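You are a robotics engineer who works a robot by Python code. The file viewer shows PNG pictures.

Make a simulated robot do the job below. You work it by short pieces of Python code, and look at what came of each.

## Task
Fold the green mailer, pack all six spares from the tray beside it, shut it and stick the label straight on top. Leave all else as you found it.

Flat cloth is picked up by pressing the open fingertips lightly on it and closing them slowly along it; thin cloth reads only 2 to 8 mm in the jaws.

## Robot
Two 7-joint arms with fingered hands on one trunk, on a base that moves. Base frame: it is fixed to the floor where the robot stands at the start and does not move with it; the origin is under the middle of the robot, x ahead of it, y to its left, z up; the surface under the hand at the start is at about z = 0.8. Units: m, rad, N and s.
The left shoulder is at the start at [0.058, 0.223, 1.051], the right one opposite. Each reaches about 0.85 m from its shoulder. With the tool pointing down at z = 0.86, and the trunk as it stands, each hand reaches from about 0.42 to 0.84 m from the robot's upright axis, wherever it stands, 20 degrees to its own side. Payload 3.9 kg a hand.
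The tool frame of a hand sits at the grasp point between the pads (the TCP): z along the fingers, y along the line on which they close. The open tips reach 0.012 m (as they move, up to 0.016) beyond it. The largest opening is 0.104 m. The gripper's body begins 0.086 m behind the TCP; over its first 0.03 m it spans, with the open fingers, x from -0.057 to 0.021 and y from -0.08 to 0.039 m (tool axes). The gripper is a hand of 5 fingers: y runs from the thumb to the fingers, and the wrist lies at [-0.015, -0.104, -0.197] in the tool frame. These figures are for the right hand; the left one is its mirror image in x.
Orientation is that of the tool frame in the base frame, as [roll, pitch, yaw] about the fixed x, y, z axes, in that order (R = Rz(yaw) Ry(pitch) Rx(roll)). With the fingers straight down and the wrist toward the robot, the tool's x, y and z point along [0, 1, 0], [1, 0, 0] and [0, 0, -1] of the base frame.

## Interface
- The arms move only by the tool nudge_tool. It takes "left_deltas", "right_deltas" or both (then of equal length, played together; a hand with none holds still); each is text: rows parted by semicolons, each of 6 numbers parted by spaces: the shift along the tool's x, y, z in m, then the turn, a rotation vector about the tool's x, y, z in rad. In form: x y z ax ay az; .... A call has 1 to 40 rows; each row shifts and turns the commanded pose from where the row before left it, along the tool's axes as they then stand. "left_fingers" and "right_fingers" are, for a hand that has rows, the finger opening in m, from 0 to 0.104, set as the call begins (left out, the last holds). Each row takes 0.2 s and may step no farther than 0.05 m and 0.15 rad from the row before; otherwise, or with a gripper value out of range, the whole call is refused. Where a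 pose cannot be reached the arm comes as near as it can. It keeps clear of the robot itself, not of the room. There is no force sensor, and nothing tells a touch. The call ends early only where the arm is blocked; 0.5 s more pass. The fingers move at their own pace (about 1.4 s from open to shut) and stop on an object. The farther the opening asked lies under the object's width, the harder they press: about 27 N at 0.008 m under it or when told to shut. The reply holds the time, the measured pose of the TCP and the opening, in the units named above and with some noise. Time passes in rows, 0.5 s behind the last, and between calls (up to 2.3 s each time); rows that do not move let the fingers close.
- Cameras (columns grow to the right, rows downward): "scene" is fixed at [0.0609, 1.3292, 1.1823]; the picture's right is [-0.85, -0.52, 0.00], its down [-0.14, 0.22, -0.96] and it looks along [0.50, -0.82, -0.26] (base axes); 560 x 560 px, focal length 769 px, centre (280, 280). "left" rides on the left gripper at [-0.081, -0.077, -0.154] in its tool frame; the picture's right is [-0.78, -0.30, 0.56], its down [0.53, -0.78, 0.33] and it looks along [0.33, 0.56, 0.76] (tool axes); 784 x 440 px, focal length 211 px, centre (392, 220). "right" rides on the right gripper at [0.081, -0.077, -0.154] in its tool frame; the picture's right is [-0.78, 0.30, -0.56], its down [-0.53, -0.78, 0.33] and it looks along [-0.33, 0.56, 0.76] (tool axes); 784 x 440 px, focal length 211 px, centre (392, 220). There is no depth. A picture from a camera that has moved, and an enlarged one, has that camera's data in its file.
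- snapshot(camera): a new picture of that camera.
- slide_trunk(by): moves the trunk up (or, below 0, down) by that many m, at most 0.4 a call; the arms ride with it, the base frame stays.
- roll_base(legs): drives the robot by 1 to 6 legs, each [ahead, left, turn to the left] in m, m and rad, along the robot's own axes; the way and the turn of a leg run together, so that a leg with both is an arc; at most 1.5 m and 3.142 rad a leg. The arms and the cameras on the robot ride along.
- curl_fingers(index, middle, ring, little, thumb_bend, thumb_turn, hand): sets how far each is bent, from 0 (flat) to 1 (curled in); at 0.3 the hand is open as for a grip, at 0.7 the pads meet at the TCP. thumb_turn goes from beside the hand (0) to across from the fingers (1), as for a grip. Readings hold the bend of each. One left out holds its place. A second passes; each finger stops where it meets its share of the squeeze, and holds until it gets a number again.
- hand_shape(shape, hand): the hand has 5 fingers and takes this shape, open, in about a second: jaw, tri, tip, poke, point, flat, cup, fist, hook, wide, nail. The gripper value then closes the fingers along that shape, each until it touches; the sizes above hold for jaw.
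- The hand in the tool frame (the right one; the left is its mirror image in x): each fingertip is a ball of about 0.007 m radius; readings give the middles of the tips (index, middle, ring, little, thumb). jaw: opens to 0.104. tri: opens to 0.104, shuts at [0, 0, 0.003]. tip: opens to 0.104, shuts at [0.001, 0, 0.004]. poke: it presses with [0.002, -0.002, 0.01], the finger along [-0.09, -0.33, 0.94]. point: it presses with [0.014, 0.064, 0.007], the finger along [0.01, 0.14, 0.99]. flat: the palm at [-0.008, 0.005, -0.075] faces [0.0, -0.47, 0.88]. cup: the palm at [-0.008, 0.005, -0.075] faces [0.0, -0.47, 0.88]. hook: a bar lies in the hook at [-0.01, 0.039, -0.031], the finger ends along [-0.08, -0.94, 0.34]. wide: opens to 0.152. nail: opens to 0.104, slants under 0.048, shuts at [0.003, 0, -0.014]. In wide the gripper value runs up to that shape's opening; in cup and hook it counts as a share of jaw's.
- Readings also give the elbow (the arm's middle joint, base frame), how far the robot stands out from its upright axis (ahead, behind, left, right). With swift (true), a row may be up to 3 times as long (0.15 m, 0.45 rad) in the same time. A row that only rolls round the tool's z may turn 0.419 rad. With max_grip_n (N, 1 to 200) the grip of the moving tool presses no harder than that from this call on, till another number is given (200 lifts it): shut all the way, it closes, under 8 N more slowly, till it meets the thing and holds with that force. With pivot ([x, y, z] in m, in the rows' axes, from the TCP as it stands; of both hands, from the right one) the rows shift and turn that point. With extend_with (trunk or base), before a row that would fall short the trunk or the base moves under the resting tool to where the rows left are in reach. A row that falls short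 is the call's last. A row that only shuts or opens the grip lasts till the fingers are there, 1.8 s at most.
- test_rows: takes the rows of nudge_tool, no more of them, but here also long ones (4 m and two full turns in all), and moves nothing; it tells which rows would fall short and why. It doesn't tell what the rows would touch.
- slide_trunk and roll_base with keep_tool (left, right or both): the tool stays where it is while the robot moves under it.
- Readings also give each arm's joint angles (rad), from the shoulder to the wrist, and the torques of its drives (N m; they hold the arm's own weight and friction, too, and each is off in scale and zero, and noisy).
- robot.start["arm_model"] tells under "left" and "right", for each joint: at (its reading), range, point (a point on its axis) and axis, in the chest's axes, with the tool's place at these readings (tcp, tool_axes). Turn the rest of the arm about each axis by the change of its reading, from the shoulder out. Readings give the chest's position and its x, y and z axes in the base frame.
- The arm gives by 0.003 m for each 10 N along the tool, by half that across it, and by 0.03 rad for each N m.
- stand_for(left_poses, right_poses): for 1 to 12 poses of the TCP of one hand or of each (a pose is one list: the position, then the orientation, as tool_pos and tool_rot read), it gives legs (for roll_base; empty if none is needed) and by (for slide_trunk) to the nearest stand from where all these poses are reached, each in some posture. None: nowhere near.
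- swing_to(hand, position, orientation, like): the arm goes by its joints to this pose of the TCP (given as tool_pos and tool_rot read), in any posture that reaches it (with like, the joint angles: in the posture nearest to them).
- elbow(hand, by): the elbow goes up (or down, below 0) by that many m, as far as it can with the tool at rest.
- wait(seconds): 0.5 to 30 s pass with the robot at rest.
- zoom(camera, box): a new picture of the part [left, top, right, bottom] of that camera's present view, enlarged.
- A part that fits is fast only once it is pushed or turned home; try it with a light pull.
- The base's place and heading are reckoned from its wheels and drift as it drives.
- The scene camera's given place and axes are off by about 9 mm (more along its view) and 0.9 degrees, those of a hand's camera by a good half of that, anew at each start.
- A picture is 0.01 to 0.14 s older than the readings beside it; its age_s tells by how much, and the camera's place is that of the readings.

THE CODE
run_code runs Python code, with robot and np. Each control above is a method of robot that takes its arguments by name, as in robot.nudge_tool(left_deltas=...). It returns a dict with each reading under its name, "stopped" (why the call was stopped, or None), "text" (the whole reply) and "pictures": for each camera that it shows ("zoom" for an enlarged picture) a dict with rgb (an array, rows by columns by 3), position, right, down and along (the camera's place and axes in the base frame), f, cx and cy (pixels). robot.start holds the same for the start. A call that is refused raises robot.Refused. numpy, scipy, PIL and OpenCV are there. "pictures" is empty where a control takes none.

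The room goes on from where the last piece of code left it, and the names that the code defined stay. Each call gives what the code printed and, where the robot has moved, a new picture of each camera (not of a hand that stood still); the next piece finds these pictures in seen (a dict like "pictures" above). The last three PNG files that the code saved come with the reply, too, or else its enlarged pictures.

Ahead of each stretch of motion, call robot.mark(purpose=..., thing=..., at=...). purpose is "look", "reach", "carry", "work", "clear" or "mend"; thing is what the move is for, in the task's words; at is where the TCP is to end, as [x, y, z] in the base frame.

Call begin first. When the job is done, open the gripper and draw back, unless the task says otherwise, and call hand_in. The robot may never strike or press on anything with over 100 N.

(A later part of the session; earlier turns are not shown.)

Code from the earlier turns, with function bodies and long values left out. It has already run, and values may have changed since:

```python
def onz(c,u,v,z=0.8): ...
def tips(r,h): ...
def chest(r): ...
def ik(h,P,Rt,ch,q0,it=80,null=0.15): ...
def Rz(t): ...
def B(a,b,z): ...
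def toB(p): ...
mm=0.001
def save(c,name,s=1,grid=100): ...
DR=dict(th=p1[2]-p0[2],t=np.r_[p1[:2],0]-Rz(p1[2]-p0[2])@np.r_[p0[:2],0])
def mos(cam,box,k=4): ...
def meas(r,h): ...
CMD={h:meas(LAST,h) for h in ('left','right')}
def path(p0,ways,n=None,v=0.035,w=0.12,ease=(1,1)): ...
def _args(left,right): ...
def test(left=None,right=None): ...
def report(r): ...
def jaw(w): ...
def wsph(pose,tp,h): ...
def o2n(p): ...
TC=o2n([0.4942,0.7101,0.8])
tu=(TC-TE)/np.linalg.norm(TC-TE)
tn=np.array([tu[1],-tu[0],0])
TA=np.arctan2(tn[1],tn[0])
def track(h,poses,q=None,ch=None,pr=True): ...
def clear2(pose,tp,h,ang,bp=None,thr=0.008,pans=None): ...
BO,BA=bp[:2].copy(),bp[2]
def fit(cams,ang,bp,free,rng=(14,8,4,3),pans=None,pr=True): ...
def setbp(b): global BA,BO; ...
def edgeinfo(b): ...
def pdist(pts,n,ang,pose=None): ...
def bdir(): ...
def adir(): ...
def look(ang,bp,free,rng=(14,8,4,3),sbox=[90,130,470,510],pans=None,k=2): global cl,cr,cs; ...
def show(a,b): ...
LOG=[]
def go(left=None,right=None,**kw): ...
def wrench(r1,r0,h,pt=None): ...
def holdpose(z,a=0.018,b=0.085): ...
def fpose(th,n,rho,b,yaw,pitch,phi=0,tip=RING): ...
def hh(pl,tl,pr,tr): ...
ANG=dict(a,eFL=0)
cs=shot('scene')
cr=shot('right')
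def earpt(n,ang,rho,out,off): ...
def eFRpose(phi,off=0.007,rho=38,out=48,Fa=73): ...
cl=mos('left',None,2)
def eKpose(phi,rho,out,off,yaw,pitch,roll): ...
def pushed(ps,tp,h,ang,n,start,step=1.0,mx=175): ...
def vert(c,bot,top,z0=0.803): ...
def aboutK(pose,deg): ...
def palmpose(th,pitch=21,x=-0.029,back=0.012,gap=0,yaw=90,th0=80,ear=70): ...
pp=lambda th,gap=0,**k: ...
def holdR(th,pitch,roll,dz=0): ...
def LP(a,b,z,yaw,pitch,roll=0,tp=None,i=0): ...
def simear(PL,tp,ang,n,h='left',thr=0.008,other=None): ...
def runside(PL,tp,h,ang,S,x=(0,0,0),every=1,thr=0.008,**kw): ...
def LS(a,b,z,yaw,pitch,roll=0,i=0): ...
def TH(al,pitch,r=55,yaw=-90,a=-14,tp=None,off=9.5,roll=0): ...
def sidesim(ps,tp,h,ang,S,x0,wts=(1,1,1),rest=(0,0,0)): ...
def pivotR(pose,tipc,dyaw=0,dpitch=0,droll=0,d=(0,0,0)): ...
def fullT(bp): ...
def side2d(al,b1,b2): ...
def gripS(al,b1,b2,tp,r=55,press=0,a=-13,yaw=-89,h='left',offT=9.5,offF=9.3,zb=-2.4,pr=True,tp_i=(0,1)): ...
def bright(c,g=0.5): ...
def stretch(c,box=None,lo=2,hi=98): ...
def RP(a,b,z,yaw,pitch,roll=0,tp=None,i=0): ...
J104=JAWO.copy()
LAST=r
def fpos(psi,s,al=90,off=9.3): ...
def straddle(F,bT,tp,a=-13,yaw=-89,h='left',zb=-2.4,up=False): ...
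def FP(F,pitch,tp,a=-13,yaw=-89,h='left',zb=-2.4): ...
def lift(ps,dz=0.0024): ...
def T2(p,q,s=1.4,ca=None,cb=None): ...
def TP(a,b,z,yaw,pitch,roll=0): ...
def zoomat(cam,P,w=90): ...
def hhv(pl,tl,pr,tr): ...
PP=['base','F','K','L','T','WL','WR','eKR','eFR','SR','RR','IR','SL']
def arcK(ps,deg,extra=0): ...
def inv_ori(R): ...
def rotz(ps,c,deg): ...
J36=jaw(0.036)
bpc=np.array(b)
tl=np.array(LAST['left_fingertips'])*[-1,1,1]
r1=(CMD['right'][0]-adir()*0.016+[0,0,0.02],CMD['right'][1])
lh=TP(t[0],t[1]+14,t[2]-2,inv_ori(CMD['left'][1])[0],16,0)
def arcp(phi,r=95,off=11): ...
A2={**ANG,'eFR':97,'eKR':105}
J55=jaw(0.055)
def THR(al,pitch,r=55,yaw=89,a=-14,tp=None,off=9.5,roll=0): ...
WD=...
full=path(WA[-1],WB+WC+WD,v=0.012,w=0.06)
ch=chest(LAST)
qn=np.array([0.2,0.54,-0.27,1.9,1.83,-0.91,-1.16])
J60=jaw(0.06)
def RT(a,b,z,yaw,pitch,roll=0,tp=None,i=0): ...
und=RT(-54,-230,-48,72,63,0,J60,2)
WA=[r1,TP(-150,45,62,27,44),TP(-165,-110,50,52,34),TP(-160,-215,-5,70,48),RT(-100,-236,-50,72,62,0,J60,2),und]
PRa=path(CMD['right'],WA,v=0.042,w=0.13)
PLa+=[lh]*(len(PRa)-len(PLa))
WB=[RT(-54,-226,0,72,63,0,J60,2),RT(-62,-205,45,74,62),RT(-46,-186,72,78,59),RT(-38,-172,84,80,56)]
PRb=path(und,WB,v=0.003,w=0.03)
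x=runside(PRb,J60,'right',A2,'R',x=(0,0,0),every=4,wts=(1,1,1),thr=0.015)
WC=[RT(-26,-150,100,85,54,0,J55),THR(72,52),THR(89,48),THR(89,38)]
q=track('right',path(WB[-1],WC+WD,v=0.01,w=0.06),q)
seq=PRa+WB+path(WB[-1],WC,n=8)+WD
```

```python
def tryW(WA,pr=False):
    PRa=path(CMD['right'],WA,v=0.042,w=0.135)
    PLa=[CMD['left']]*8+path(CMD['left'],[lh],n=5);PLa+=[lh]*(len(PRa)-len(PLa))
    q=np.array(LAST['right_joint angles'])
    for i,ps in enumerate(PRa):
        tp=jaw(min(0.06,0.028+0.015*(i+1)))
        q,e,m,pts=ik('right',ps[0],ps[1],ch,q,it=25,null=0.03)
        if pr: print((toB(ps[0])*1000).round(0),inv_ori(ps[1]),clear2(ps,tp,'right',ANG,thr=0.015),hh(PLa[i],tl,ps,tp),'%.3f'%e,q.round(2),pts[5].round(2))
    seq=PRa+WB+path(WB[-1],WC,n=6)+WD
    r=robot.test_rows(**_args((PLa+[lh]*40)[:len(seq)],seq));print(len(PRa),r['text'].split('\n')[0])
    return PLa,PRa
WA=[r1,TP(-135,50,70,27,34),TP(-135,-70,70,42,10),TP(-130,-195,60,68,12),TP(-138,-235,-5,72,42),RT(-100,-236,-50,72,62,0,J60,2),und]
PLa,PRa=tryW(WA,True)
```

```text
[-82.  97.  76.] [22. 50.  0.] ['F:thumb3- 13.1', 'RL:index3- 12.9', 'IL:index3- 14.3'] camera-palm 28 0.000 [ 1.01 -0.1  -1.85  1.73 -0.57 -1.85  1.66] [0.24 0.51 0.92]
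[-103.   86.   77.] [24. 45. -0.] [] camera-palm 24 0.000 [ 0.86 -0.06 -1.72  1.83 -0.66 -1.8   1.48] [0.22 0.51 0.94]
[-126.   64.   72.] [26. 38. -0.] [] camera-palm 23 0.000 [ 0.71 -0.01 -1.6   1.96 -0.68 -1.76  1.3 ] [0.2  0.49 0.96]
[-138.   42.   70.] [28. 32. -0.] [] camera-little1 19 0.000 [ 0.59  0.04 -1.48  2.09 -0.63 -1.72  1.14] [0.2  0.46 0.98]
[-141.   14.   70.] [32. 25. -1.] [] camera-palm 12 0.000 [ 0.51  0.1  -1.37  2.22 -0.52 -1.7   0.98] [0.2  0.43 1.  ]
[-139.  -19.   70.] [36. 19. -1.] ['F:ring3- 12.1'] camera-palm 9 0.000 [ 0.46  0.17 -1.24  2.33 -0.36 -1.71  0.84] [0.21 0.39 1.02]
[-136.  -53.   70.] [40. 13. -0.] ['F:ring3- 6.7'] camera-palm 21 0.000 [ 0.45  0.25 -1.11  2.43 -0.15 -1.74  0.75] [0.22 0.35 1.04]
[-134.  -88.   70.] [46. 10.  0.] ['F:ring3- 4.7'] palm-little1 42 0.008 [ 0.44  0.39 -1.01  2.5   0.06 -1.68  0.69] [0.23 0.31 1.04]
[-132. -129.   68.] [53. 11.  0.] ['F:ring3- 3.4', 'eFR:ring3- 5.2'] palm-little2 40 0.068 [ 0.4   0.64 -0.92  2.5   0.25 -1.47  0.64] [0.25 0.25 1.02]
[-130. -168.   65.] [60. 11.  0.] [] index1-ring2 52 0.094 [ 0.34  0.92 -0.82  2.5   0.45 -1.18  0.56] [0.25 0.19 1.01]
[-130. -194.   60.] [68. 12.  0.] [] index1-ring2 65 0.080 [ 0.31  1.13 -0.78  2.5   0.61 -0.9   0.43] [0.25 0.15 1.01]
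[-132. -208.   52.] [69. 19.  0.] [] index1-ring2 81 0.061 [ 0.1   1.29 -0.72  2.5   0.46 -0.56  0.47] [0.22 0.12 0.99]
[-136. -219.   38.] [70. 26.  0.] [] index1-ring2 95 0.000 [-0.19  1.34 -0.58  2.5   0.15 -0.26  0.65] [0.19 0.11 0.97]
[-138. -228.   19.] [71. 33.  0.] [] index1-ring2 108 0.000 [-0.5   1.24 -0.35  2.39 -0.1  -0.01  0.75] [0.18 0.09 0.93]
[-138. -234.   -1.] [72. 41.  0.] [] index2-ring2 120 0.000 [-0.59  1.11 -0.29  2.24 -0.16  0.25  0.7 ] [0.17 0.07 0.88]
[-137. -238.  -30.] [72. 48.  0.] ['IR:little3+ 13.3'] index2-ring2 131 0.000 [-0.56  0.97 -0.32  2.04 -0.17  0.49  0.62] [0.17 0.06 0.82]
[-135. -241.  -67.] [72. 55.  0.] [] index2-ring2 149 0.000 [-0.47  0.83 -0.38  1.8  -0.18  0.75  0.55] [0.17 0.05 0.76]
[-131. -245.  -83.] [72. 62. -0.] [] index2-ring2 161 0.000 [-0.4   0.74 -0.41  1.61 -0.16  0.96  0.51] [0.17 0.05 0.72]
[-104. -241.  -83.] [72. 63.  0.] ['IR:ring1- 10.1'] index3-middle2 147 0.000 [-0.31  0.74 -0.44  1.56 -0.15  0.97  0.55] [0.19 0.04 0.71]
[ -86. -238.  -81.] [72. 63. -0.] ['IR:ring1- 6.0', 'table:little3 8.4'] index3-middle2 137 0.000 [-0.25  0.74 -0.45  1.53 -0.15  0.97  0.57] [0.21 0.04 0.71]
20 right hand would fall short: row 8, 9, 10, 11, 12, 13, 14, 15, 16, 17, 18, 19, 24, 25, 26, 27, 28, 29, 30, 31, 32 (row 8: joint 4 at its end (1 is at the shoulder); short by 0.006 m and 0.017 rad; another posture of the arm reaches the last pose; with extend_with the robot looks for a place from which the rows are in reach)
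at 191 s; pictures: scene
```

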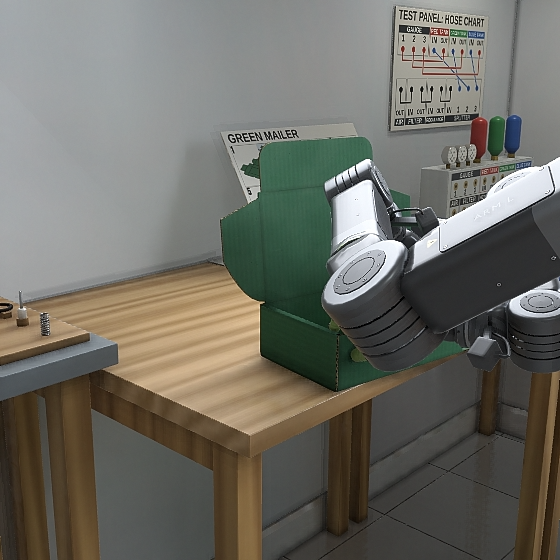

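```python
def minclr(ps,tp,h,ang,pans):
    p,rad,l=wsph(ps,tp,h);d=min((pdist(p,n,ang)[0]-rad).min() for n in pans)
    return d*1000
rng_=np.random.default_rng(0);good=[]
import time;t0=time.time()
for k in range(60):
    P=dict(p2=rng_.uniform(36,46),a3=rng_.uniform(-150,-125),z3=rng_.uniform(20,100),y3=rng_.uniform(35,62),p3=rng_.uniform(22,42),a4=rng_.uniform(-150,-120),z4=rng_.uniform(10,70),p4=rng_.uniform(22,45))
    WA=[r1,TP(-135,48,70,27,P['p2']),TP(P['a3'],-105,P['z3'],P['y3'],P['p3']),TP(P['a4'],-225,P['z4'],70,P['p4']),RT(-110,-240,-48,72,60,0,J60,2),und]
    PRa=path(CMD['right'],WA,v=0.042,w=0.135)
    PLa=[CMD['left']]*8+path(CMD['left'],[lh],n=5);PLa+=[lh]*(len(PRa)-len(PLa))
    fine=path(CMD['right'],WA,v=0.015,w=0.06)[3:-3]
    c=min(minclr(ps,J60,'right',ANG,['F','eFR','SR','IR']) for ps in fine)
    c2_=min(hhv(PLa[i],tl,ps,J60) for i,ps in enumerate(PRa))
    if c<7 or c2_<15: continue
    seq=PRa+WB+path(WB[-1],WC,n=6)+WD
    r=robot.test_rows(**_args((PLa+[lh]*40)[:len(seq)],seq));s=r['text'].split('\n')[0]
    print({k:round(v) for k,v in P.items()},len(PRa),'%.0f %.0f'%(c,c2_),s[:150])
    if 'every' in s: good.append((P,WA))
    if time.time()-t0>100 or len(good)>=4: break
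```

```text
16 13 25 right hand would fall short: row 7, 8, 9, 10, 20, 21, 22, 23, 24, 25, 26, 27, 28 (row 7: joint 4 at its end (1 is at the shoulder); short by 0.017 m a
{'p2': 43, 'a3': -150, 'z3': 81, 'y3': 49, 'p3': 41, 'a4': -148, 'z4': 60, 'p4': 24} 18 19 24 right hand would fall short: row 7, 8, 9, 10, 11, 12, 22, 23, 24, 25, 26, 27, 28, 29, 30 (row 7: the arm would meet the robot's body; short by 0.033 m
{'p2': 37, 'a3': -143, 'z3': 67, 'y3': 50, 'p3': 38, 'a4': -133, 'z4': 27, 'p4': 31} 16 15 23 right hand would fall short: row 7, 8, 9, 10, 20, 21, 22, 23, 24, 25, 26, 27, 28 (row 7: joint 4 at its end (1 is at the shoulder); short by 0.022 m a
{'p2': 44, 'a3': -134, 'z3': 97, 'y3': 45, 'p3': 33, 'a4': -132, 'z4': 61, 'p4': 25} 17 16 16 right hand would fall short: row 6, 7, 8, 9, 10, 11, 12, 21, 22, 23, 24, 25, 26, 27, 28, 29 (row 6: joint 4 at its end (1 is at the shoulder); short b
{'p2': 40, 'a3': -139, 'z3': 59, 'y3': 61, 'p3': 38, 'a4': -141, 'z4': 26, 'p4': 42} 16 18 24 right hand would fall short: row 20, 21, 22, 23, 24, 25, 26, 27, 28 (row 20: joint 3, 7 at its end (1 is at the shoulder); short by 0.021 m and 0.07 r
{'p2': 43, 'a3': -146, 'z3': 52, 'y3': 60, 'p3': 33, 'a4': -133, 'z4': 22, 'p4': 34} 16 15 26 right hand would fall short: row 8 (row 8: joint 4 at its end (1 is at the shoulder); short by 0.031 m and 0.07 rad; another posture of the arm reache
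{'p2': 41, 'a3': -148, 'z3': 99, 'y3': 50, 'p3': 22, 'a4': -127, 'z4': 69, 'p4': 36} 16 16 17 right hand would fall short: row 6, 7, 8, 9, 10, 11, 12, 13 (row 6: joint 4 at its end (1 is at the shoulder); short by 0.021 m and 0.07 rad; another 
{'p2': 39, 'a3': -145, 'z3': 74, 'y3': 40, 'p3': 34, 'a4': -132, 'z4': 68, 'p4': 24} 18 17 23 right hand would fall short: row 6, 7, 8, 9, 10, 11, 12, 13, 22, 23, 24, 25, 26, 27, 28, 29, 30 (row 6: the arm would meet the robot's body; short by 
{'p2': 45, 'a3': -138, 'z3': 93, 'y3': 56, 'p3': 40, 'a4': -146, 'z4': 14, 'p4': 24} 18 18 18 right hand would fall short: row 7, 8, 9, 10, 11, 22, 23, 24, 25, 26, 27, 28, 29, 30 (row 7: joint 4 at its end (1 is at the shoulder); short by 0.036
{'p2': 45, 'a3': -134, 'z3': 60, 'y3': 39, 'p3': 35, 'a4': -140, 'z4': 53, 'p4': 33} 17 11 26 right hand would fall short: row 7, 8, 9, 10, 11, 12, 21, 22, 23, 24, 25, 26, 27, 28, 29 (row 7: joint 4 at its end (1 is at the shoulder); short by 0
{'p2': 38, 'a3': -126, 'z3': 84, 'y3': 48, 'p3': 38, 'a4': -132, 'z4': 49, 'p4': 43} 16 18 18 right hand would fall short: row 7, 8, 9, 10, 20, 21, 22, 23, 24, 25, 26, 27, 28 (row 7: joint 4 at its end (1 is at the shoulder); short by 0.025 m a
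{'p2': 45, 'a3': -148, 'z3': 77, 'y3': 56, 'p3': 38, 'a4': -140, 'z4': 58, 'p4': 27} 17 19 24 right hand would fall short: row 7, 8, 9, 10, 11, 21, 22, 23, 24, 25, 26, 27, 28, 29 (row 7: joint 4 at its end (1 is at the shoulder); short by 0.026
{'p2': 40, 'a3': -140, 'z3': 63, 'y3': 38, 'p3': 30, 'a4': -150, 'z4': 55, 'p4': 42} 17 15 24 right hand would fall short: row 7, 8, 9, 10, 11, 12, 13, 21, 22, 23, 24, 25, 26, 27, 28, 29 (row 7: joint 4 at its end (1 is at the shoulder); short 
{'p2': 37, 'a3': -132, 'z3': 86, 'y3': 62, 'p3': 39, 'a4': -137, 'z4': 69, 'p4': 44} 17 17 18 right hand would fall short: row 7, 8, 9, 10, 11, 21, 22, 23, 24, 25, 26, 27, 28, 29 (row 7: joint 4 at its end (1 is at the shoulder); short by 0.005
{'p2': 41, 'a3': -131, 'z3': 93, 'y3': 48, 'p3': 39, 'a4': -129, 'z4': 28, 'p4': 40} 15 15 17 right hand would fall short: row 6, 7, 8, 9, 10, 19, 20, 21, 22, 23, 24, 25, 26, 27 (row 6: joint 4 at its end (1 is at the shoulder); short by 0.007 
{'p2': 42, 'a3': -148, 'z3': 51, 'y3': 37, 'p3': 32, 'a4': -137, 'z4': 35, 'p4': 35} 17 18 25 right hand would fall short: row 6, 7, 8, 9, 10, 11, 12 (row 6: the arm would meet the robot's body; short by 0.03 m and 0.052 rad; another posture of
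{'p2': 37, 'a3': -127, 'z3': 75, 'y3': 57, 'p3': 40, 'a4': -133, 'z4': 12, 'p4': 38} 16 16 20 right hand would fall short: row 8 (row 8: joint 4 at its end (1 is at the shoulder); short by 0.029 m and 0.07 rad; another posture of the arm reache
{'p2': 42, 'a3': -129, 'z3': 63, 'y3': 57, 'p3': 42, 'a4': -139, 'z4': 20, 'p4': 31} 16 12 25 right hand would fall short: row 20, 21, 22, 23, 24, 25, 26, 27, 28 (row 20: joint 3, 7 at its end (1 is at the shoulder); short by 0.021 m and 0.07 r
{'p2': 44, 'a3': -139, 'z3': 67, 'y3': 38, 'p3': 37, 'a4': -142, 'z4': 21, 'p4': 42} 16 19 25 right hand would fall short: row 6, 7, 8, 9, 10, 20, 21, 22, 23, 24, 25, 26, 27, 28 (row 6: the arm would meet the robot's body; short by 0.006 m and 
{'p2': 42, 'a3': -138, 'z3': 92, 'y3': 37, 'p3': 36, 'a4': -140, 'z4': 21, 'p4': 38} 17 19 19 right hand would fall short: row 6, 7, 8, 9, 10, 11 (row 6: the arm would meet the robot's body; short by 0.036 m and 0.035 rad; another posture of th
{'p2': 40, 'a3': -142, 'z3': 95, 'y3': 40, 'p3': 32, 'a4': -149, 'z4': 20, 'p4': 42} 16 18 18 right hand would fall short: row 6, 7, 8, 9, 10, 11, 12, 20, 21, 22, 23, 24, 25, 26, 27, 28 (row 6: joint 4 at its end (1 is at the shoulder); short b
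{'p2': 42, 'a3': -148, 'z3': 40, 'y3': 51, 'p3': 30, 'a4': -120, 'z4': 65, 'p4': 25} 17 14 25 right hand would fall short: row 7, 8, 9, 10, 11, 21, 22, 23, 24, 25, 26, 27, 28, 29 (row 7: joint 4 at its end (1 is at the shoulder); short by 0.009
{'p2': 46, 'a3': -147, 'z3': 56, 'y3': 46, 'p3': 27, 'a4': -128, 'z4': 49, 'p4': 39} 16 17 27 right hand would fall short: row 7, 8, 9, 10, 11, 12, 20, 21, 22, 23, 24, 25, 26, 27, 28 (row 7: joint 4 at its end (1 is at the shoulder); short by 0
{'p2': 37, 'a3': -141, 'z3': 62, 'y3': 47, 'p3': 23, 'a4': -144, 'z4': 67, 'p4': 26} 17 13 22 right hand would fall short: row 7, 8, 9, 10, 11, 12, 13, 21, 22, 23, 24, 25, 26, 27, 28, 29 (row 7: joint 4 at its end (1 is at the shoulder); short 
{'p2': 43, 'a3': -127, 'z3': 86, 'y3': 40, 'p3': 37, 'a4': -147, 'z4': 36, 'p4': 31} 17 19 20 right hand would fall short: row 7, 8, 9, 10, 11, 12, 21, 22, 23, 24, 25, 26, 27, 28, 29 (row 7: joint 4 at its end (1 is at the shoulder); short by 0
{'p2': 38, 'a3': -135, 'z3': 97, 'y3': 54, 'p3': 42, 'a4': -133, 'z4': 69, 'p4': 41} 16 17 15 right hand would fall short: row 6, 7, 8, 9, 10, 11 (row 6: joint 4 at its end (1 is at the shoulder); short by 0.003 m and 0.0 rad; another posture o
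{'p2': 44, 'a3': -128, 'z3': 71, 'y3': 45, 'p3': 33, 'a4': -143, 'z4': 57, 'p4': 26} 17 13 22 right hand would fall short: row 7, 8, 9, 10, 11, 12, 21, 22, 23, 24, 25, 26, 27, 28, 29 (row 7: joint 4 at its end (1 is at the shoulder); short by 0
{'p2': 42, 'a3': -137, 'z3': 74, 'y3': 56, 'p3': 24, 'a4': -131, 'z4': 35, 'p4': 36} 16 16 22 right hand would fall short: row 7, 8, 9, 10, 11, 20, 21, 22, 23, 24, 25, 26, 27, 28 (row 7: joint 4 at its end (1 is at the shoulder); short by 0.028
{'p2': 43, 'a3': -135, 'z3': 79, 'y3': 49, 'p3': 31, 'a4': -141, 'z4': 24, 'p4': 38} 15 19 21 right hand would fall short: row 6, 7, 8, 9, 10, 19, 20, 21, 22, 23, 24, 25, 26, 27 (row 6: joint 4 at its end (1 is at the shoulder); short by 0.01 m
{'p2': 43, 'a3': -145, 'z3': 98, 'y3': 53, 'p3': 33, 'a4': -125, 'z4': 39, 'p4': 33} 16 12 18 right hand would fall short: row 6, 7, 8, 9, 10, 11, 20, 21, 22, 23, 24, 25, 26, 27, 28 (row 6: joint 4 at its end (1 is at the shoulder); short by 0.
{'p2': 39, 'a3': -146, 'z3': 77, 'y3': 58, 'p3': 36, 'a4': -139, 'z4': 45, 'p4': 35} 16 17 22 right hand would fall short: row 7, 8, 9, 10, 11, 20, 21, 22, 23, 24, 25, 26, 27, 28 (row 7: joint 4 at its end (1 is at the shoulder); short by 0.032
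{'p2': 45, 'a3': -140, 'z3': 33, 'y3': 59, 'p3': 40, 'a4': -149, 'z4': 22, 'p4': 37} 16 10 26 right hand would fall short: row 20, 21, 22, 23, 24, 25, 26, 27, 28 (row 20: joint 3, 7 at its end (1 is at the shoulder); short by 0.021 m and 0.07 r
{'p2': 42, 'a3': -145, 'z3': 25, 'y3': 56, 'p3': 38, 'a4': -138, 'z4': 28, 'p4': 28} 16 14 25 right hand would fall short: row 20, 21, 22, 23, 24, 25, 26, 27, 28 (row 20: joint 3, 7 at its end (1 is at the shoulder); short by 0.019 m and 0.07 r
at 191 s; pictures: scene
```

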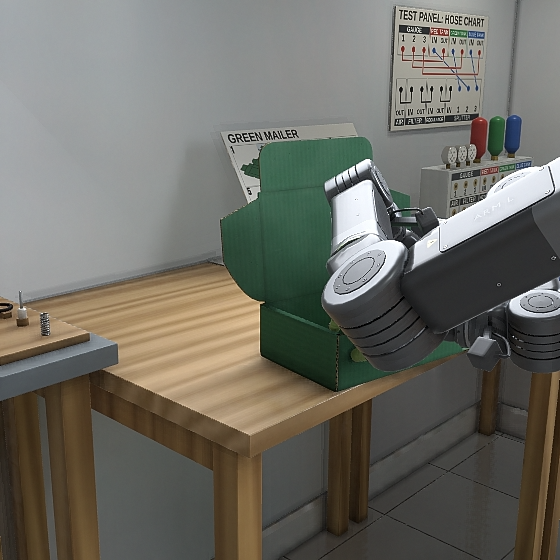

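```python
def shf(ps,d): return (ps[0]+d,ps[1])
hd=-0.062;fw=np.array([np.cos(hd),np.sin(hd),0]);lf=np.array([-np.sin(hd),np.cos(hd),0])
hold2=TP(-5,45,12,-90,4)
routes={'A':[r1,TP(-140,45,66,27,42),TP(-145,-110,55,52,30),TP(-140,-220,15,70,34),RT(-110,-240,-48,72,60,0,J60,2),und],
'B':[r1,TP(-138,48,70,27,38),TP(-140,-90,70,48,16),TP(-135,-215,40,70,20),RT(-115,-240,-40,72,54,0,J60,2),und]}
for back,left in [(0.08,0),(0.12,0),(0.08,0.06),(0.12,0.06),(0.15,0)]:
  d=fw*back-lf*left
  for k,WA in routes.items():
    PRa=path(CMD['right'],WA,v=0.045,w=0.145)
    seq=[CMD['right']]+PRa+WB+path(WB[-1],WC,n=6)+WD
    sl=([CMD['left']]*9+[lh]*40)[:len(PRa)+5]+[hold2]*9
    r=robot.test_rows(**_args([shf(p,d) for p in sl],[shf(p,d) for p in seq]))
    q=np.array(LAST['right_joint angles']);q=track('right',path(CMD['right'],[shf(CMD['right'],d)],n=5)+[shf(p,d) for p in PRa],q,pr=False)
    print(back,left,k,len(PRa),q.round(2),' | '.join(s[:170] for s in r['text'].split('\n') if 'fingertips' not in s))
```

```text
0.08 0 A 15 [-0.07  0.56 -0.31  1.36 -0.44  1.01  0.86] every row is in reach
0.08 0 B 16 [ 0.2   0.84 -0.95  1.36  0.24  0.97  0.42] every row is in reach
0.12 0 A 15 [ 0.11  0.62 -0.51  1.25 -0.27  0.99  0.79] every row is in reach
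0.12 0 B 16 [ 0.47  0.84 -1.28  1.24  0.47  1.03  0.34] every row is in reach
0.08 0.06 A 15 [-0.07  0.58 -0.18  1.25 -0.5   1.17  0.94] every row is in reach
0.08 0.06 B 16 [ 0.49  0.97 -1.44  1.25  0.58  1.19  0.29] every row is in reach
0.12 0.06 A 15 [ 0.13  0.68 -0.48  1.13 -0.24  1.13  0.82] every row is in reach
0.12 0.06 B 16 [ 0.07  0.3   0.22  1.13  2.13 -1.38 -1.96] every row is in reach
0.15 0 A 15 [ 0.25  0.63 -0.65  1.14 -0.16  1.    0.74] left hand would fall short: row 21, 22, 23, 24, 25, 26, 27, 28, 29 (row 21: the arm is stretched; short by 0.119 m and 0.175 rad; the last pose is in reach with the trunk
0.15 0 B 16 [ 0.64  0.8  -1.49  1.14  0.61  1.08  0.33] left hand would fall short: row 22, 23, 24, 25, 26, 27, 28, 29, 30 (row 22: the arm is stretched; short by 0.115 m and 0.175 rad; the last pose is in reach with the trunk
at 191 s; pictures: scene
```

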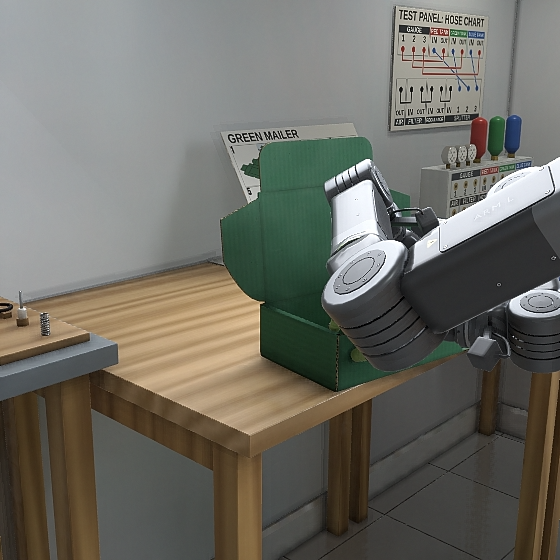

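```python
print(DR)
Lb=mos('left',None,2)
r1=(CMD['right'][0]-adir()*0.014+[0,0,0.024],CMD['right'][1])
robot.mark(purpose='clear',thing='left inner wall of the green mailer',at=(r1[0]-fw*0.08).round(3).tolist())
r=go(None,path(CMD['right'],[r1],n=2),right_fingers=0.06)
cr0=mos('right',None,2)
c10=zoomat('right',B(-0.075,0.115,0.074),45);save(bright(c10,0.6),'b.png',1.3)
```

```text
{'th': np.float64(-0.003744132356566607), 't': array([-0.0007, -0.0038,  0.    ])}
t 192.4 stopped None
left B [  -8.7 -105.9   41.2] err mm [ 1.1 -0.9  4.2] rot [ 0.003 -0.001 -0.001] w 0.0 q [ 0.99  0.26 -1.04  1.52  1.46 -1.3  -0.84] el [0.35 0.68 0.97]
   bend [0.72, 0.7, 0.71, 0.68, 0.69, 1.0] tipsB [[-14.5, -110.6, 41.8], [1.5, -114.4, 38.7], [18.3, -110.1, 42.9], [33.9, -116.4, 54.5], [-3.3, -103.6, 41.5]]
right B [-82.4  94.9  75.4] err mm [ 2.7 -0.7 -7.1] rot [ 0.001  0.002 -0.002] w 0.0605 q [ 1.13 -0.13 -1.95  1.75 -0.43 -1.92  1.78] el [0.34 0.23 0.98]
   bend [0.47, 0.47, 0.47, 0.46, 0.47, 1.0] tipsB [[-58.6, 110.7, 100.8], [-53.2, 95.5, 101.1], [-49.2, 79.3, 104.3], [-50.7, 61.4, 114.5], [-103.0, 86.7, 43.7]]
EXTRA ['right hand out of reach, approached as far as the arm can: row 2 (row 2: the arm would meet the other arm; short by 0.009 m and 0.0 rad)', "right joints allow a turn about the tool's z of: [0.524, 0.0]"]
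at 192 s; pictures: scene, right, b.png
```

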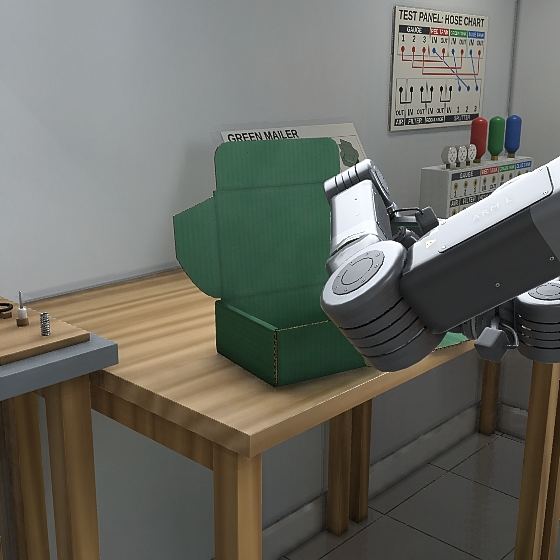

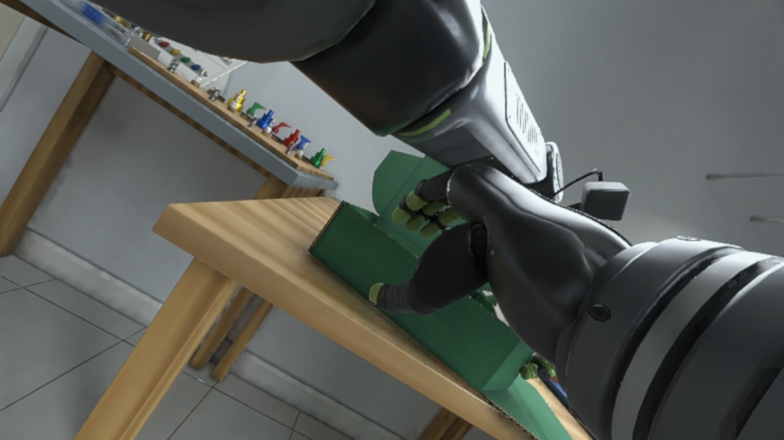

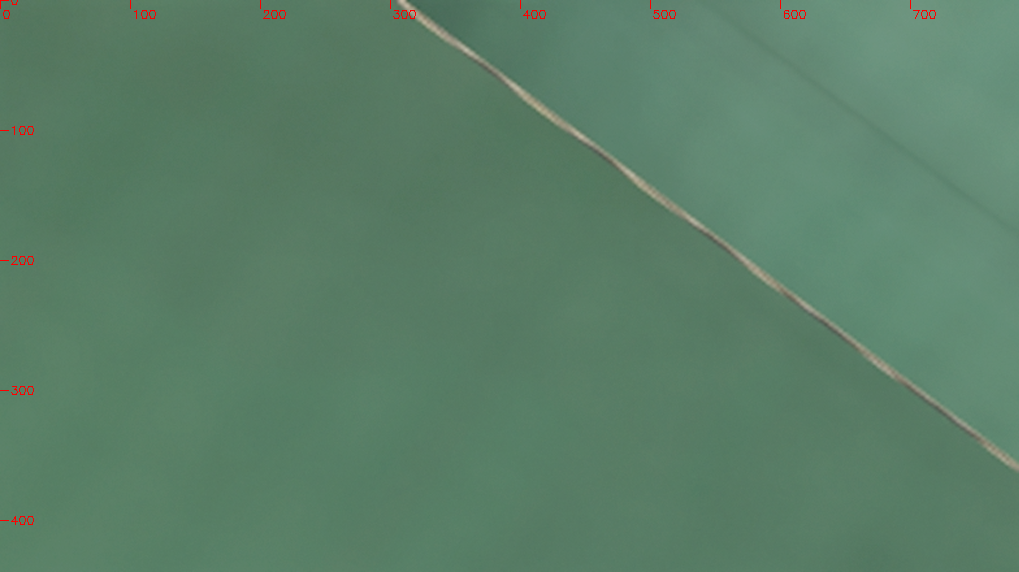

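```python
c=tips(LAST,'left')[0];c[2]=0.8
b0=np.r_[(c+Rz(np.radians(-17))@(np.r_[bpc[:2],0.8]-c))[:2],bpc[2]-np.radians(17)]
a,b=look({**ANG,'F':85,'K':85,'eFR':100,'eKR':85},b0,['x','y','th','F','K','L'],rng=(40,25,14,8,4,3),pans=['base','F','K','L','T','WL','WR','SR','RR','IR','SL'])
```

```text
fit {'x': 0.5239, 'y': 0.382, 'th': -0.4604, 'F': 92.4, 'K': 81.5, 'L': -1.2} n 332 inl 141 med 1.28
centre depth 93.5 lateral -309.8 turn vs table -14.5
at 192 s; pictures: a.png, b.png, c.png
```

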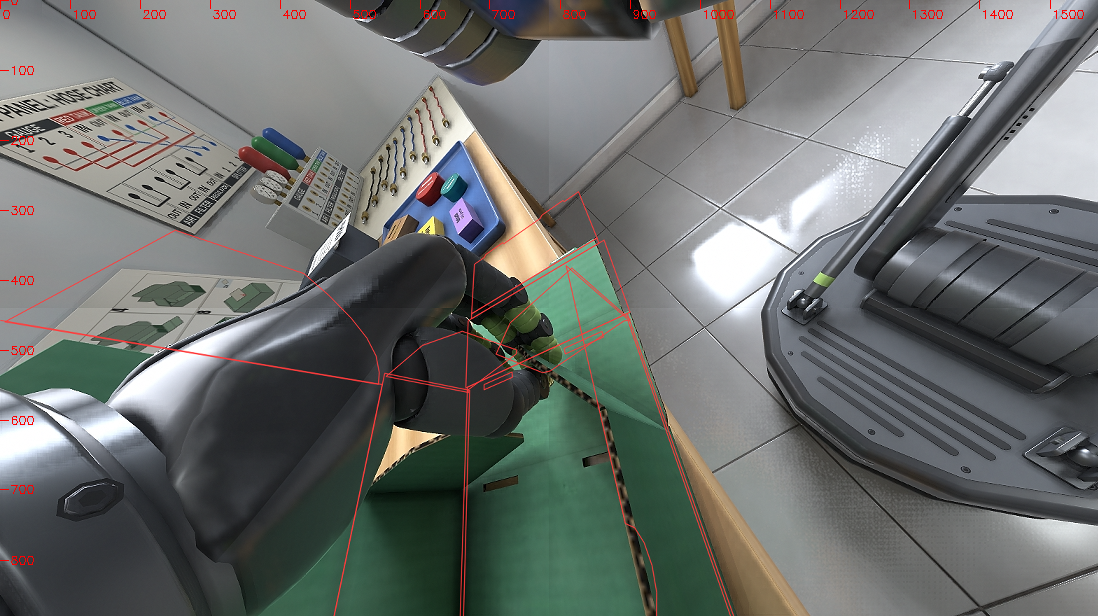

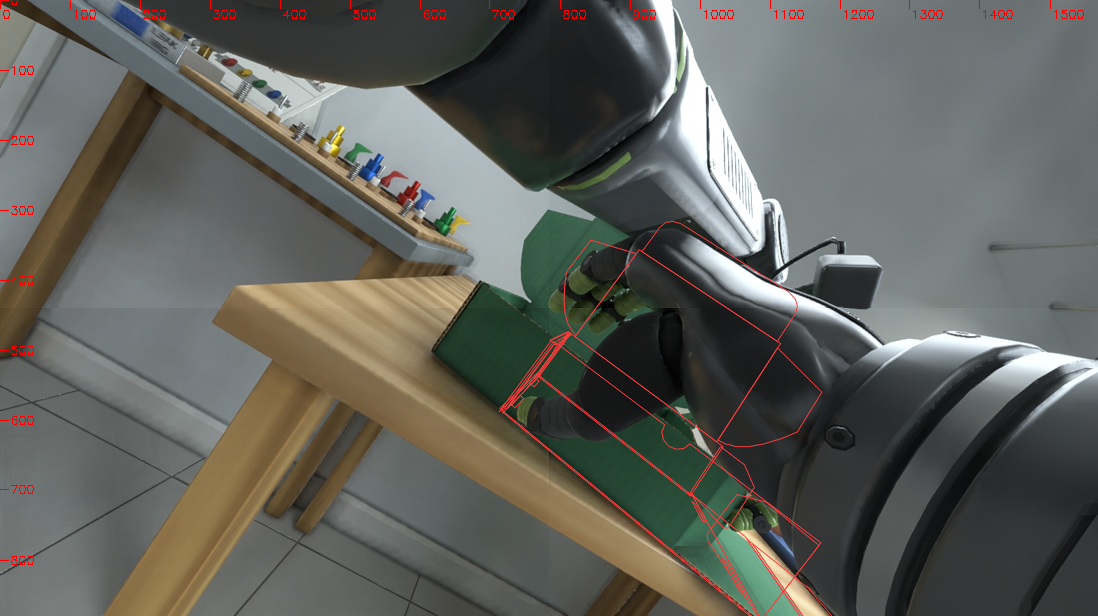

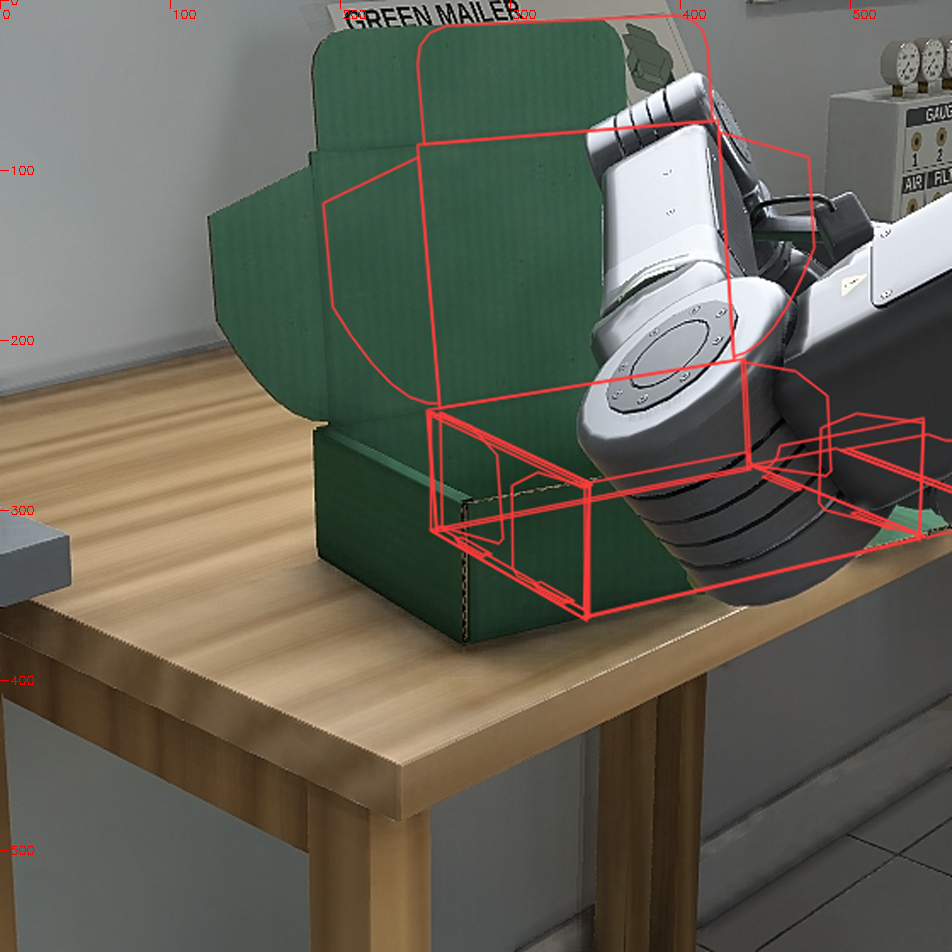

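```python
p1=onz(cs,465/1.7,645/1.7,0.8);p2=onz(cs,318/1.7,556/1.7,0.8)
th=np.arctan2(*(p2-p1)[1::-1]);print(p1,p2,np.linalg.norm(p2-p1),th)
O=(p1+p2)/2-0.120*np.array([-np.sin(th),np.cos(th),0])
a,b=fit([cl,cr,cs],{**ANG,'F':85,'K':85,'eFR':35,'eKR':55},np.r_[O[:2],th],['x','y','th','F','K','L'],rng=(25,14,8,4,3),pans=['base','F','K','L','T','WL','WR','SR','RR','IR','SL'])
a,b=fit([cl,cr,cs],a,np.r_[b,0,0],['x','y','th','tilt','roll','F','K','L','eFR','eKR'],rng=(14,8,4,3),pans=PP)
edgeinfo(b);show(a,b)
```

```text
[0.5422 0.5794 0.8   ] [0.6777 0.5178 0.8   ] 0.14882355423944854 -0.4264010516287105
fit {'x': 0.5557, 'y': 0.4465, 'th': -0.4572, 'F': 92.3, 'K': 85.5, 'L': -2.9} n 633 inl 337 med 0.84
fit {'x': 0.5549, 'y': 0.4476, 'th': -0.4527, 'tilt': -0.1189, 'roll': 0.3642, 'F': 92.9, 'K': 84.3, 'L': -1.5, 'eFR': 385.0, 'eKR': 73.0} n 718 inl 393 med 0.78
centre depth 110.3 lateral -239.2 turn vs table -14.1
at 192 s; pictures: a.png, b.png, c.png
```

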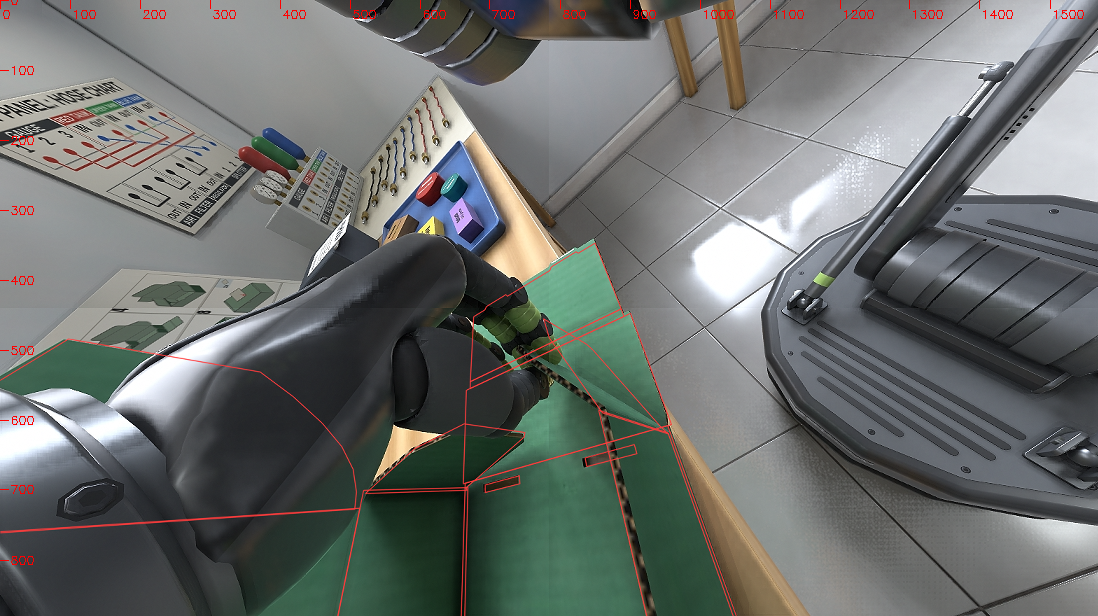

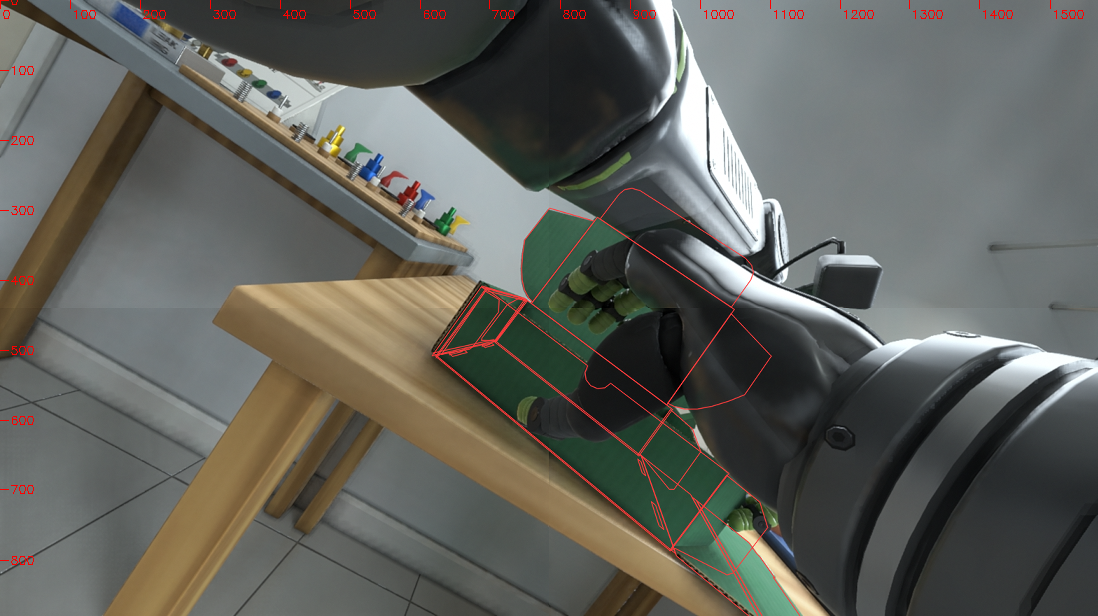

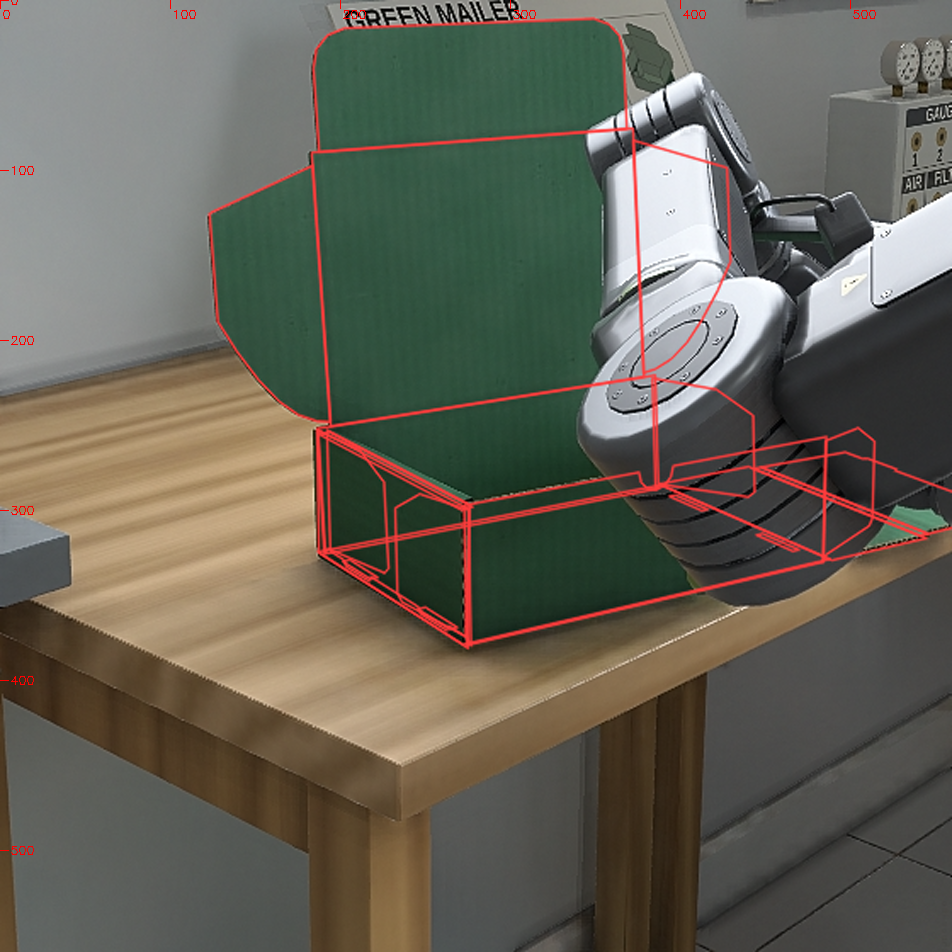

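```python
bpc=np.array(b[:3]);setbp(bpc);ANG.update(F=91,K=85,L=-1.5,eFR=25,eKR=70)
pm=meas(LAST,'right');CMD['right']=pm
report(LAST)
def boxpose(depth,lat,turn):
    O=TC+tn*depth*mm+tu*lat*mm;return np.array([O[0],O[1],TA+np.radians(turn)])
def inbox(bp,f):
    global BO,BA
    o=(BO.copy(),BA);setbp(bp)
    try: return f()
    finally: BO,BA=o
bt=boxpose(71,-255,-10);print(bt)
def mk():
    und=RT(-56,-230,-48,74,63,0,J60,2)
    WB=[RT(-56,-226,0,74,63,0,J60,2),RT(-62,-205,45,75,62),RT(-46,-186,72,78,59),RT(-38,-172,84,80,56)]
    WC=[RT(-26,-150,100,85,54,0,J55),THR(72,52),THR(89,48),THR(89,38)]
    WD=[FP(fpos(105,27),25,J36,yaw=89,h='right',zb=0),FP([80,44],8,J36,yaw=89,h='right',zb=0),FP([82,18],2,J36,yaw=89,h='right',zb=0)]
    h1=LP(-14,-58,7,-90,0,0,J104,4);h2=LP(-14,-58,7,-90,24,0,J104,4);h3=TP(-5,45,8,-90,0)
    WA=[TP(-175,-100,55,52,32),TP(-150,-220,15,70,36),RT(-112,-240,-48,74,60,0,J60,2),und]
    return WA,WB,WC,WD,h1,h2,h3
WA,WB,WC,WD,h1,h2,h3=inbox(bt,mk)
for back,left in [(0.08,0),(0.08,0.03),(0.06,0.03),(0.09,0.05)]:
    d=fw*back-lf*left
    PRa=path(CMD['right'],[shf(p,d) for p in WA],v=0.045,w=0.145)
    seq=[CMD['right']]*2+PRa+[shf(p,d) for p in WB+path(WB[-1],WC,n=6)+WD]
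    sl=([CMD['left'],CMD['left']]+[h1]*6+[h2]*40)[:len(PRa)+6]+[h3]*9
    r=robot.test_rows(**_args([shf(p,d) for p in sl],seq))
    print(back,left,len(PRa),' | '.join(s[:200] for s in r['text'].split('\n') if 'fingertips' not in s))
```

```text
t 192.4 stopped None
left B [ -32.3 -157.6   41.2] err mm [ 1.2 -0.8  4.2] rot [ 0.003 -0.001 -0.001] w 0.0 q [ 0.99  0.26 -1.04  1.52  1.46 -1.3  -0.84] el [0.35 0.68 0.97]
   bend [0.72, 0.7, 0.71, 0.68, 0.69, 1.0] tipsB [[-37.7, -162.9, 41.8], [-21.4, -165.1, 38.7], [-5.1, -159.2, 42.9], [11.0, -164.1, 54.5], [-27.2, -154.8, 41.5]]
right B [-124.7   35.3   75.4] err mm [0. 0. 0.] rot [0. 0. 0.] w 0.0605 q [ 1.13 -0.13 -1.95  1.75 -0.43 -1.92  1.78] el [0.34 0.23 0.98]
   bend [0.47, 0.47, 0.47, 0.46, 0.47, 1.0] tipsB [[-102.5, 53.3, 100.8], [-95.7, 38.7, 101.1], [-90.1, 22.9, 104.3], [-89.9, 4.9, 114.5], [-144.4, 25.2, 43.7]]
[ 0.5132  0.4403 -0.3817]
F [83.8 75.9] pitch 25 thumb [ -16.6 -130.1   55.8]
F [80 44] pitch 8 thumb [ -16.6 -130.1   38.3]
F [82 18] pitch 2 thumb [ -16.6 -132.4   17.5]
0.08 0 13 every row is in reach
0.08 0.03 13 every row is in reach
0.06 0.03 13 every row is in reach
0.09 0.05 13 every row is in reach
at 192 s; pictures: scene
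```

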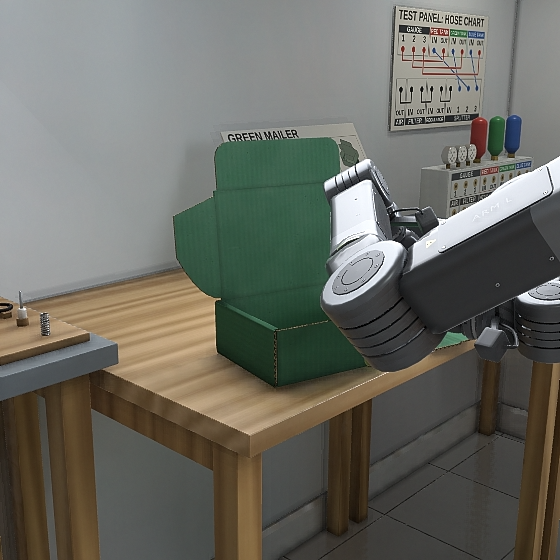

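```python
Lb=mos('left',None,2)
robot.mark(purpose='reach',thing='right side wall of the green mailer',at=(CMD['right'][0]-fw*0.08).round(3).tolist())
r=robot.roll_base(legs=[[-0.08,0,0]],keep_tool='left');LAST=r;LOG.append({k:v for k,v in r.items() if k not in('pictures','text')})
print(r['text'])
CMD['right']=meas(r,'right');pm=meas(r,'left');report(r)
La=mos('left',None,2)
```

```text
time: 194.7
left_tool_pos: [0.458, 0.3193, 0.8385]
left_tool_rot: [3.039, 0.002, -0.331]
left_gripper_width: 0.0
left_shape: fingers
left_bend: [0.72, 0.71, 0.71, 0.68, 0.69, 1.0]
left_fingertips: [[-0.0048, 0.0036, 0.0], [0.0113, 0.0049, 0.0022], [0.0274, 0.0048, -0.0008], [0.0422, 0.013, -0.0121], [0.0049, -0.0023, 0.0005]]
left_joint angles: [1.105, 0.12, -0.993, 1.1, 1.532, -1.356, -1.093]
left_joint torques: [17.13, -1.85, 4.24, 4.75, 0.5, 0.4, 0.02]
left_elbow: [0.2982, 0.6457, 0.9926]
right_tool_pos: [0.3819, 0.54, 0.875]
right_tool_rot: [2.27, 0.0, 1.6]
right_gripper_width: 0.0605
right_shape: jaw
right_bend: [0.47, 0.47, 0.47, 0.46, 0.46, 1.0]
right_fingertips: [[0.0056, 0.0375, 0.0051], [-0.0105, 0.0372, 0.0043], [-0.0271, 0.0381, 0.0004], [-0.0431, 0.0406, -0.0124], [-0.0013, -0.0389, 0.0034]]
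right_joint angles: [1.127, -0.134, -1.951, 1.751, -0.431, -1.925, 1.78]
right_joint torques: [12.4, -5.09, 6.24, 3.24, -1.13, -0.32, -0.03]
right_elbow: [0.2586, 0.2344, 0.987]
trunk travel left (down, up): [-0.265, 0.127]
robot x, y, heading: [-0.0342, 0.4191, -0.065]
stands out: [0.603, 0.386, 0.327, 0.284]
chest position: [-0.0452, 0.4184, 1.1496]
chest axes: [[0.9961, -0.0628, -0.0614], [0.0629, 0.998, -0.0006], [0.0613, -0.0033, 0.9981]]
t 194.7 stopped None
left B [ -31.  -157.8   38.5] err mm [ 2.5 -1.   1.5] rot [ 0.002 -0.002 -0.   ] w 0.0 q [ 1.1   0.12 -0.99  1.1   1.53 -1.36 -1.09] el [0.3  0.65 0.99]
   bend [0.72, 0.71, 0.71, 0.68, 0.69, 1.0] tipsB [[-35.3, -161.9, 38.9], [-19.2, -161.4, 36.8], [-3.2, -159.1, 39.7], [12.3, -164.2, 51.8], [-26.4, -154.9, 37.8]]
right B [-196.     7.4   75. ] err mm [0. 0. 0.] rot [0. 0. 0.] w 0.0605 q [ 1.13 -0.13 -1.95  1.75 -0.43 -1.92  1.78] el [0.26 0.23 0.99]
   bend [0.47, 0.47, 0.47, 0.46, 0.46, 1.0] tipsB [[-173.7, 25.4, 100.4], [-167.0, 10.7, 100.7], [-161.4, -5.1, 103.9], [-161.2, -23.1, 114.1], [-215.2, -4.1, 43.0]]
at 195 s; pictures: scene, right, 960_zoom.png, 961_zoom.png, 962_zoom.png
```

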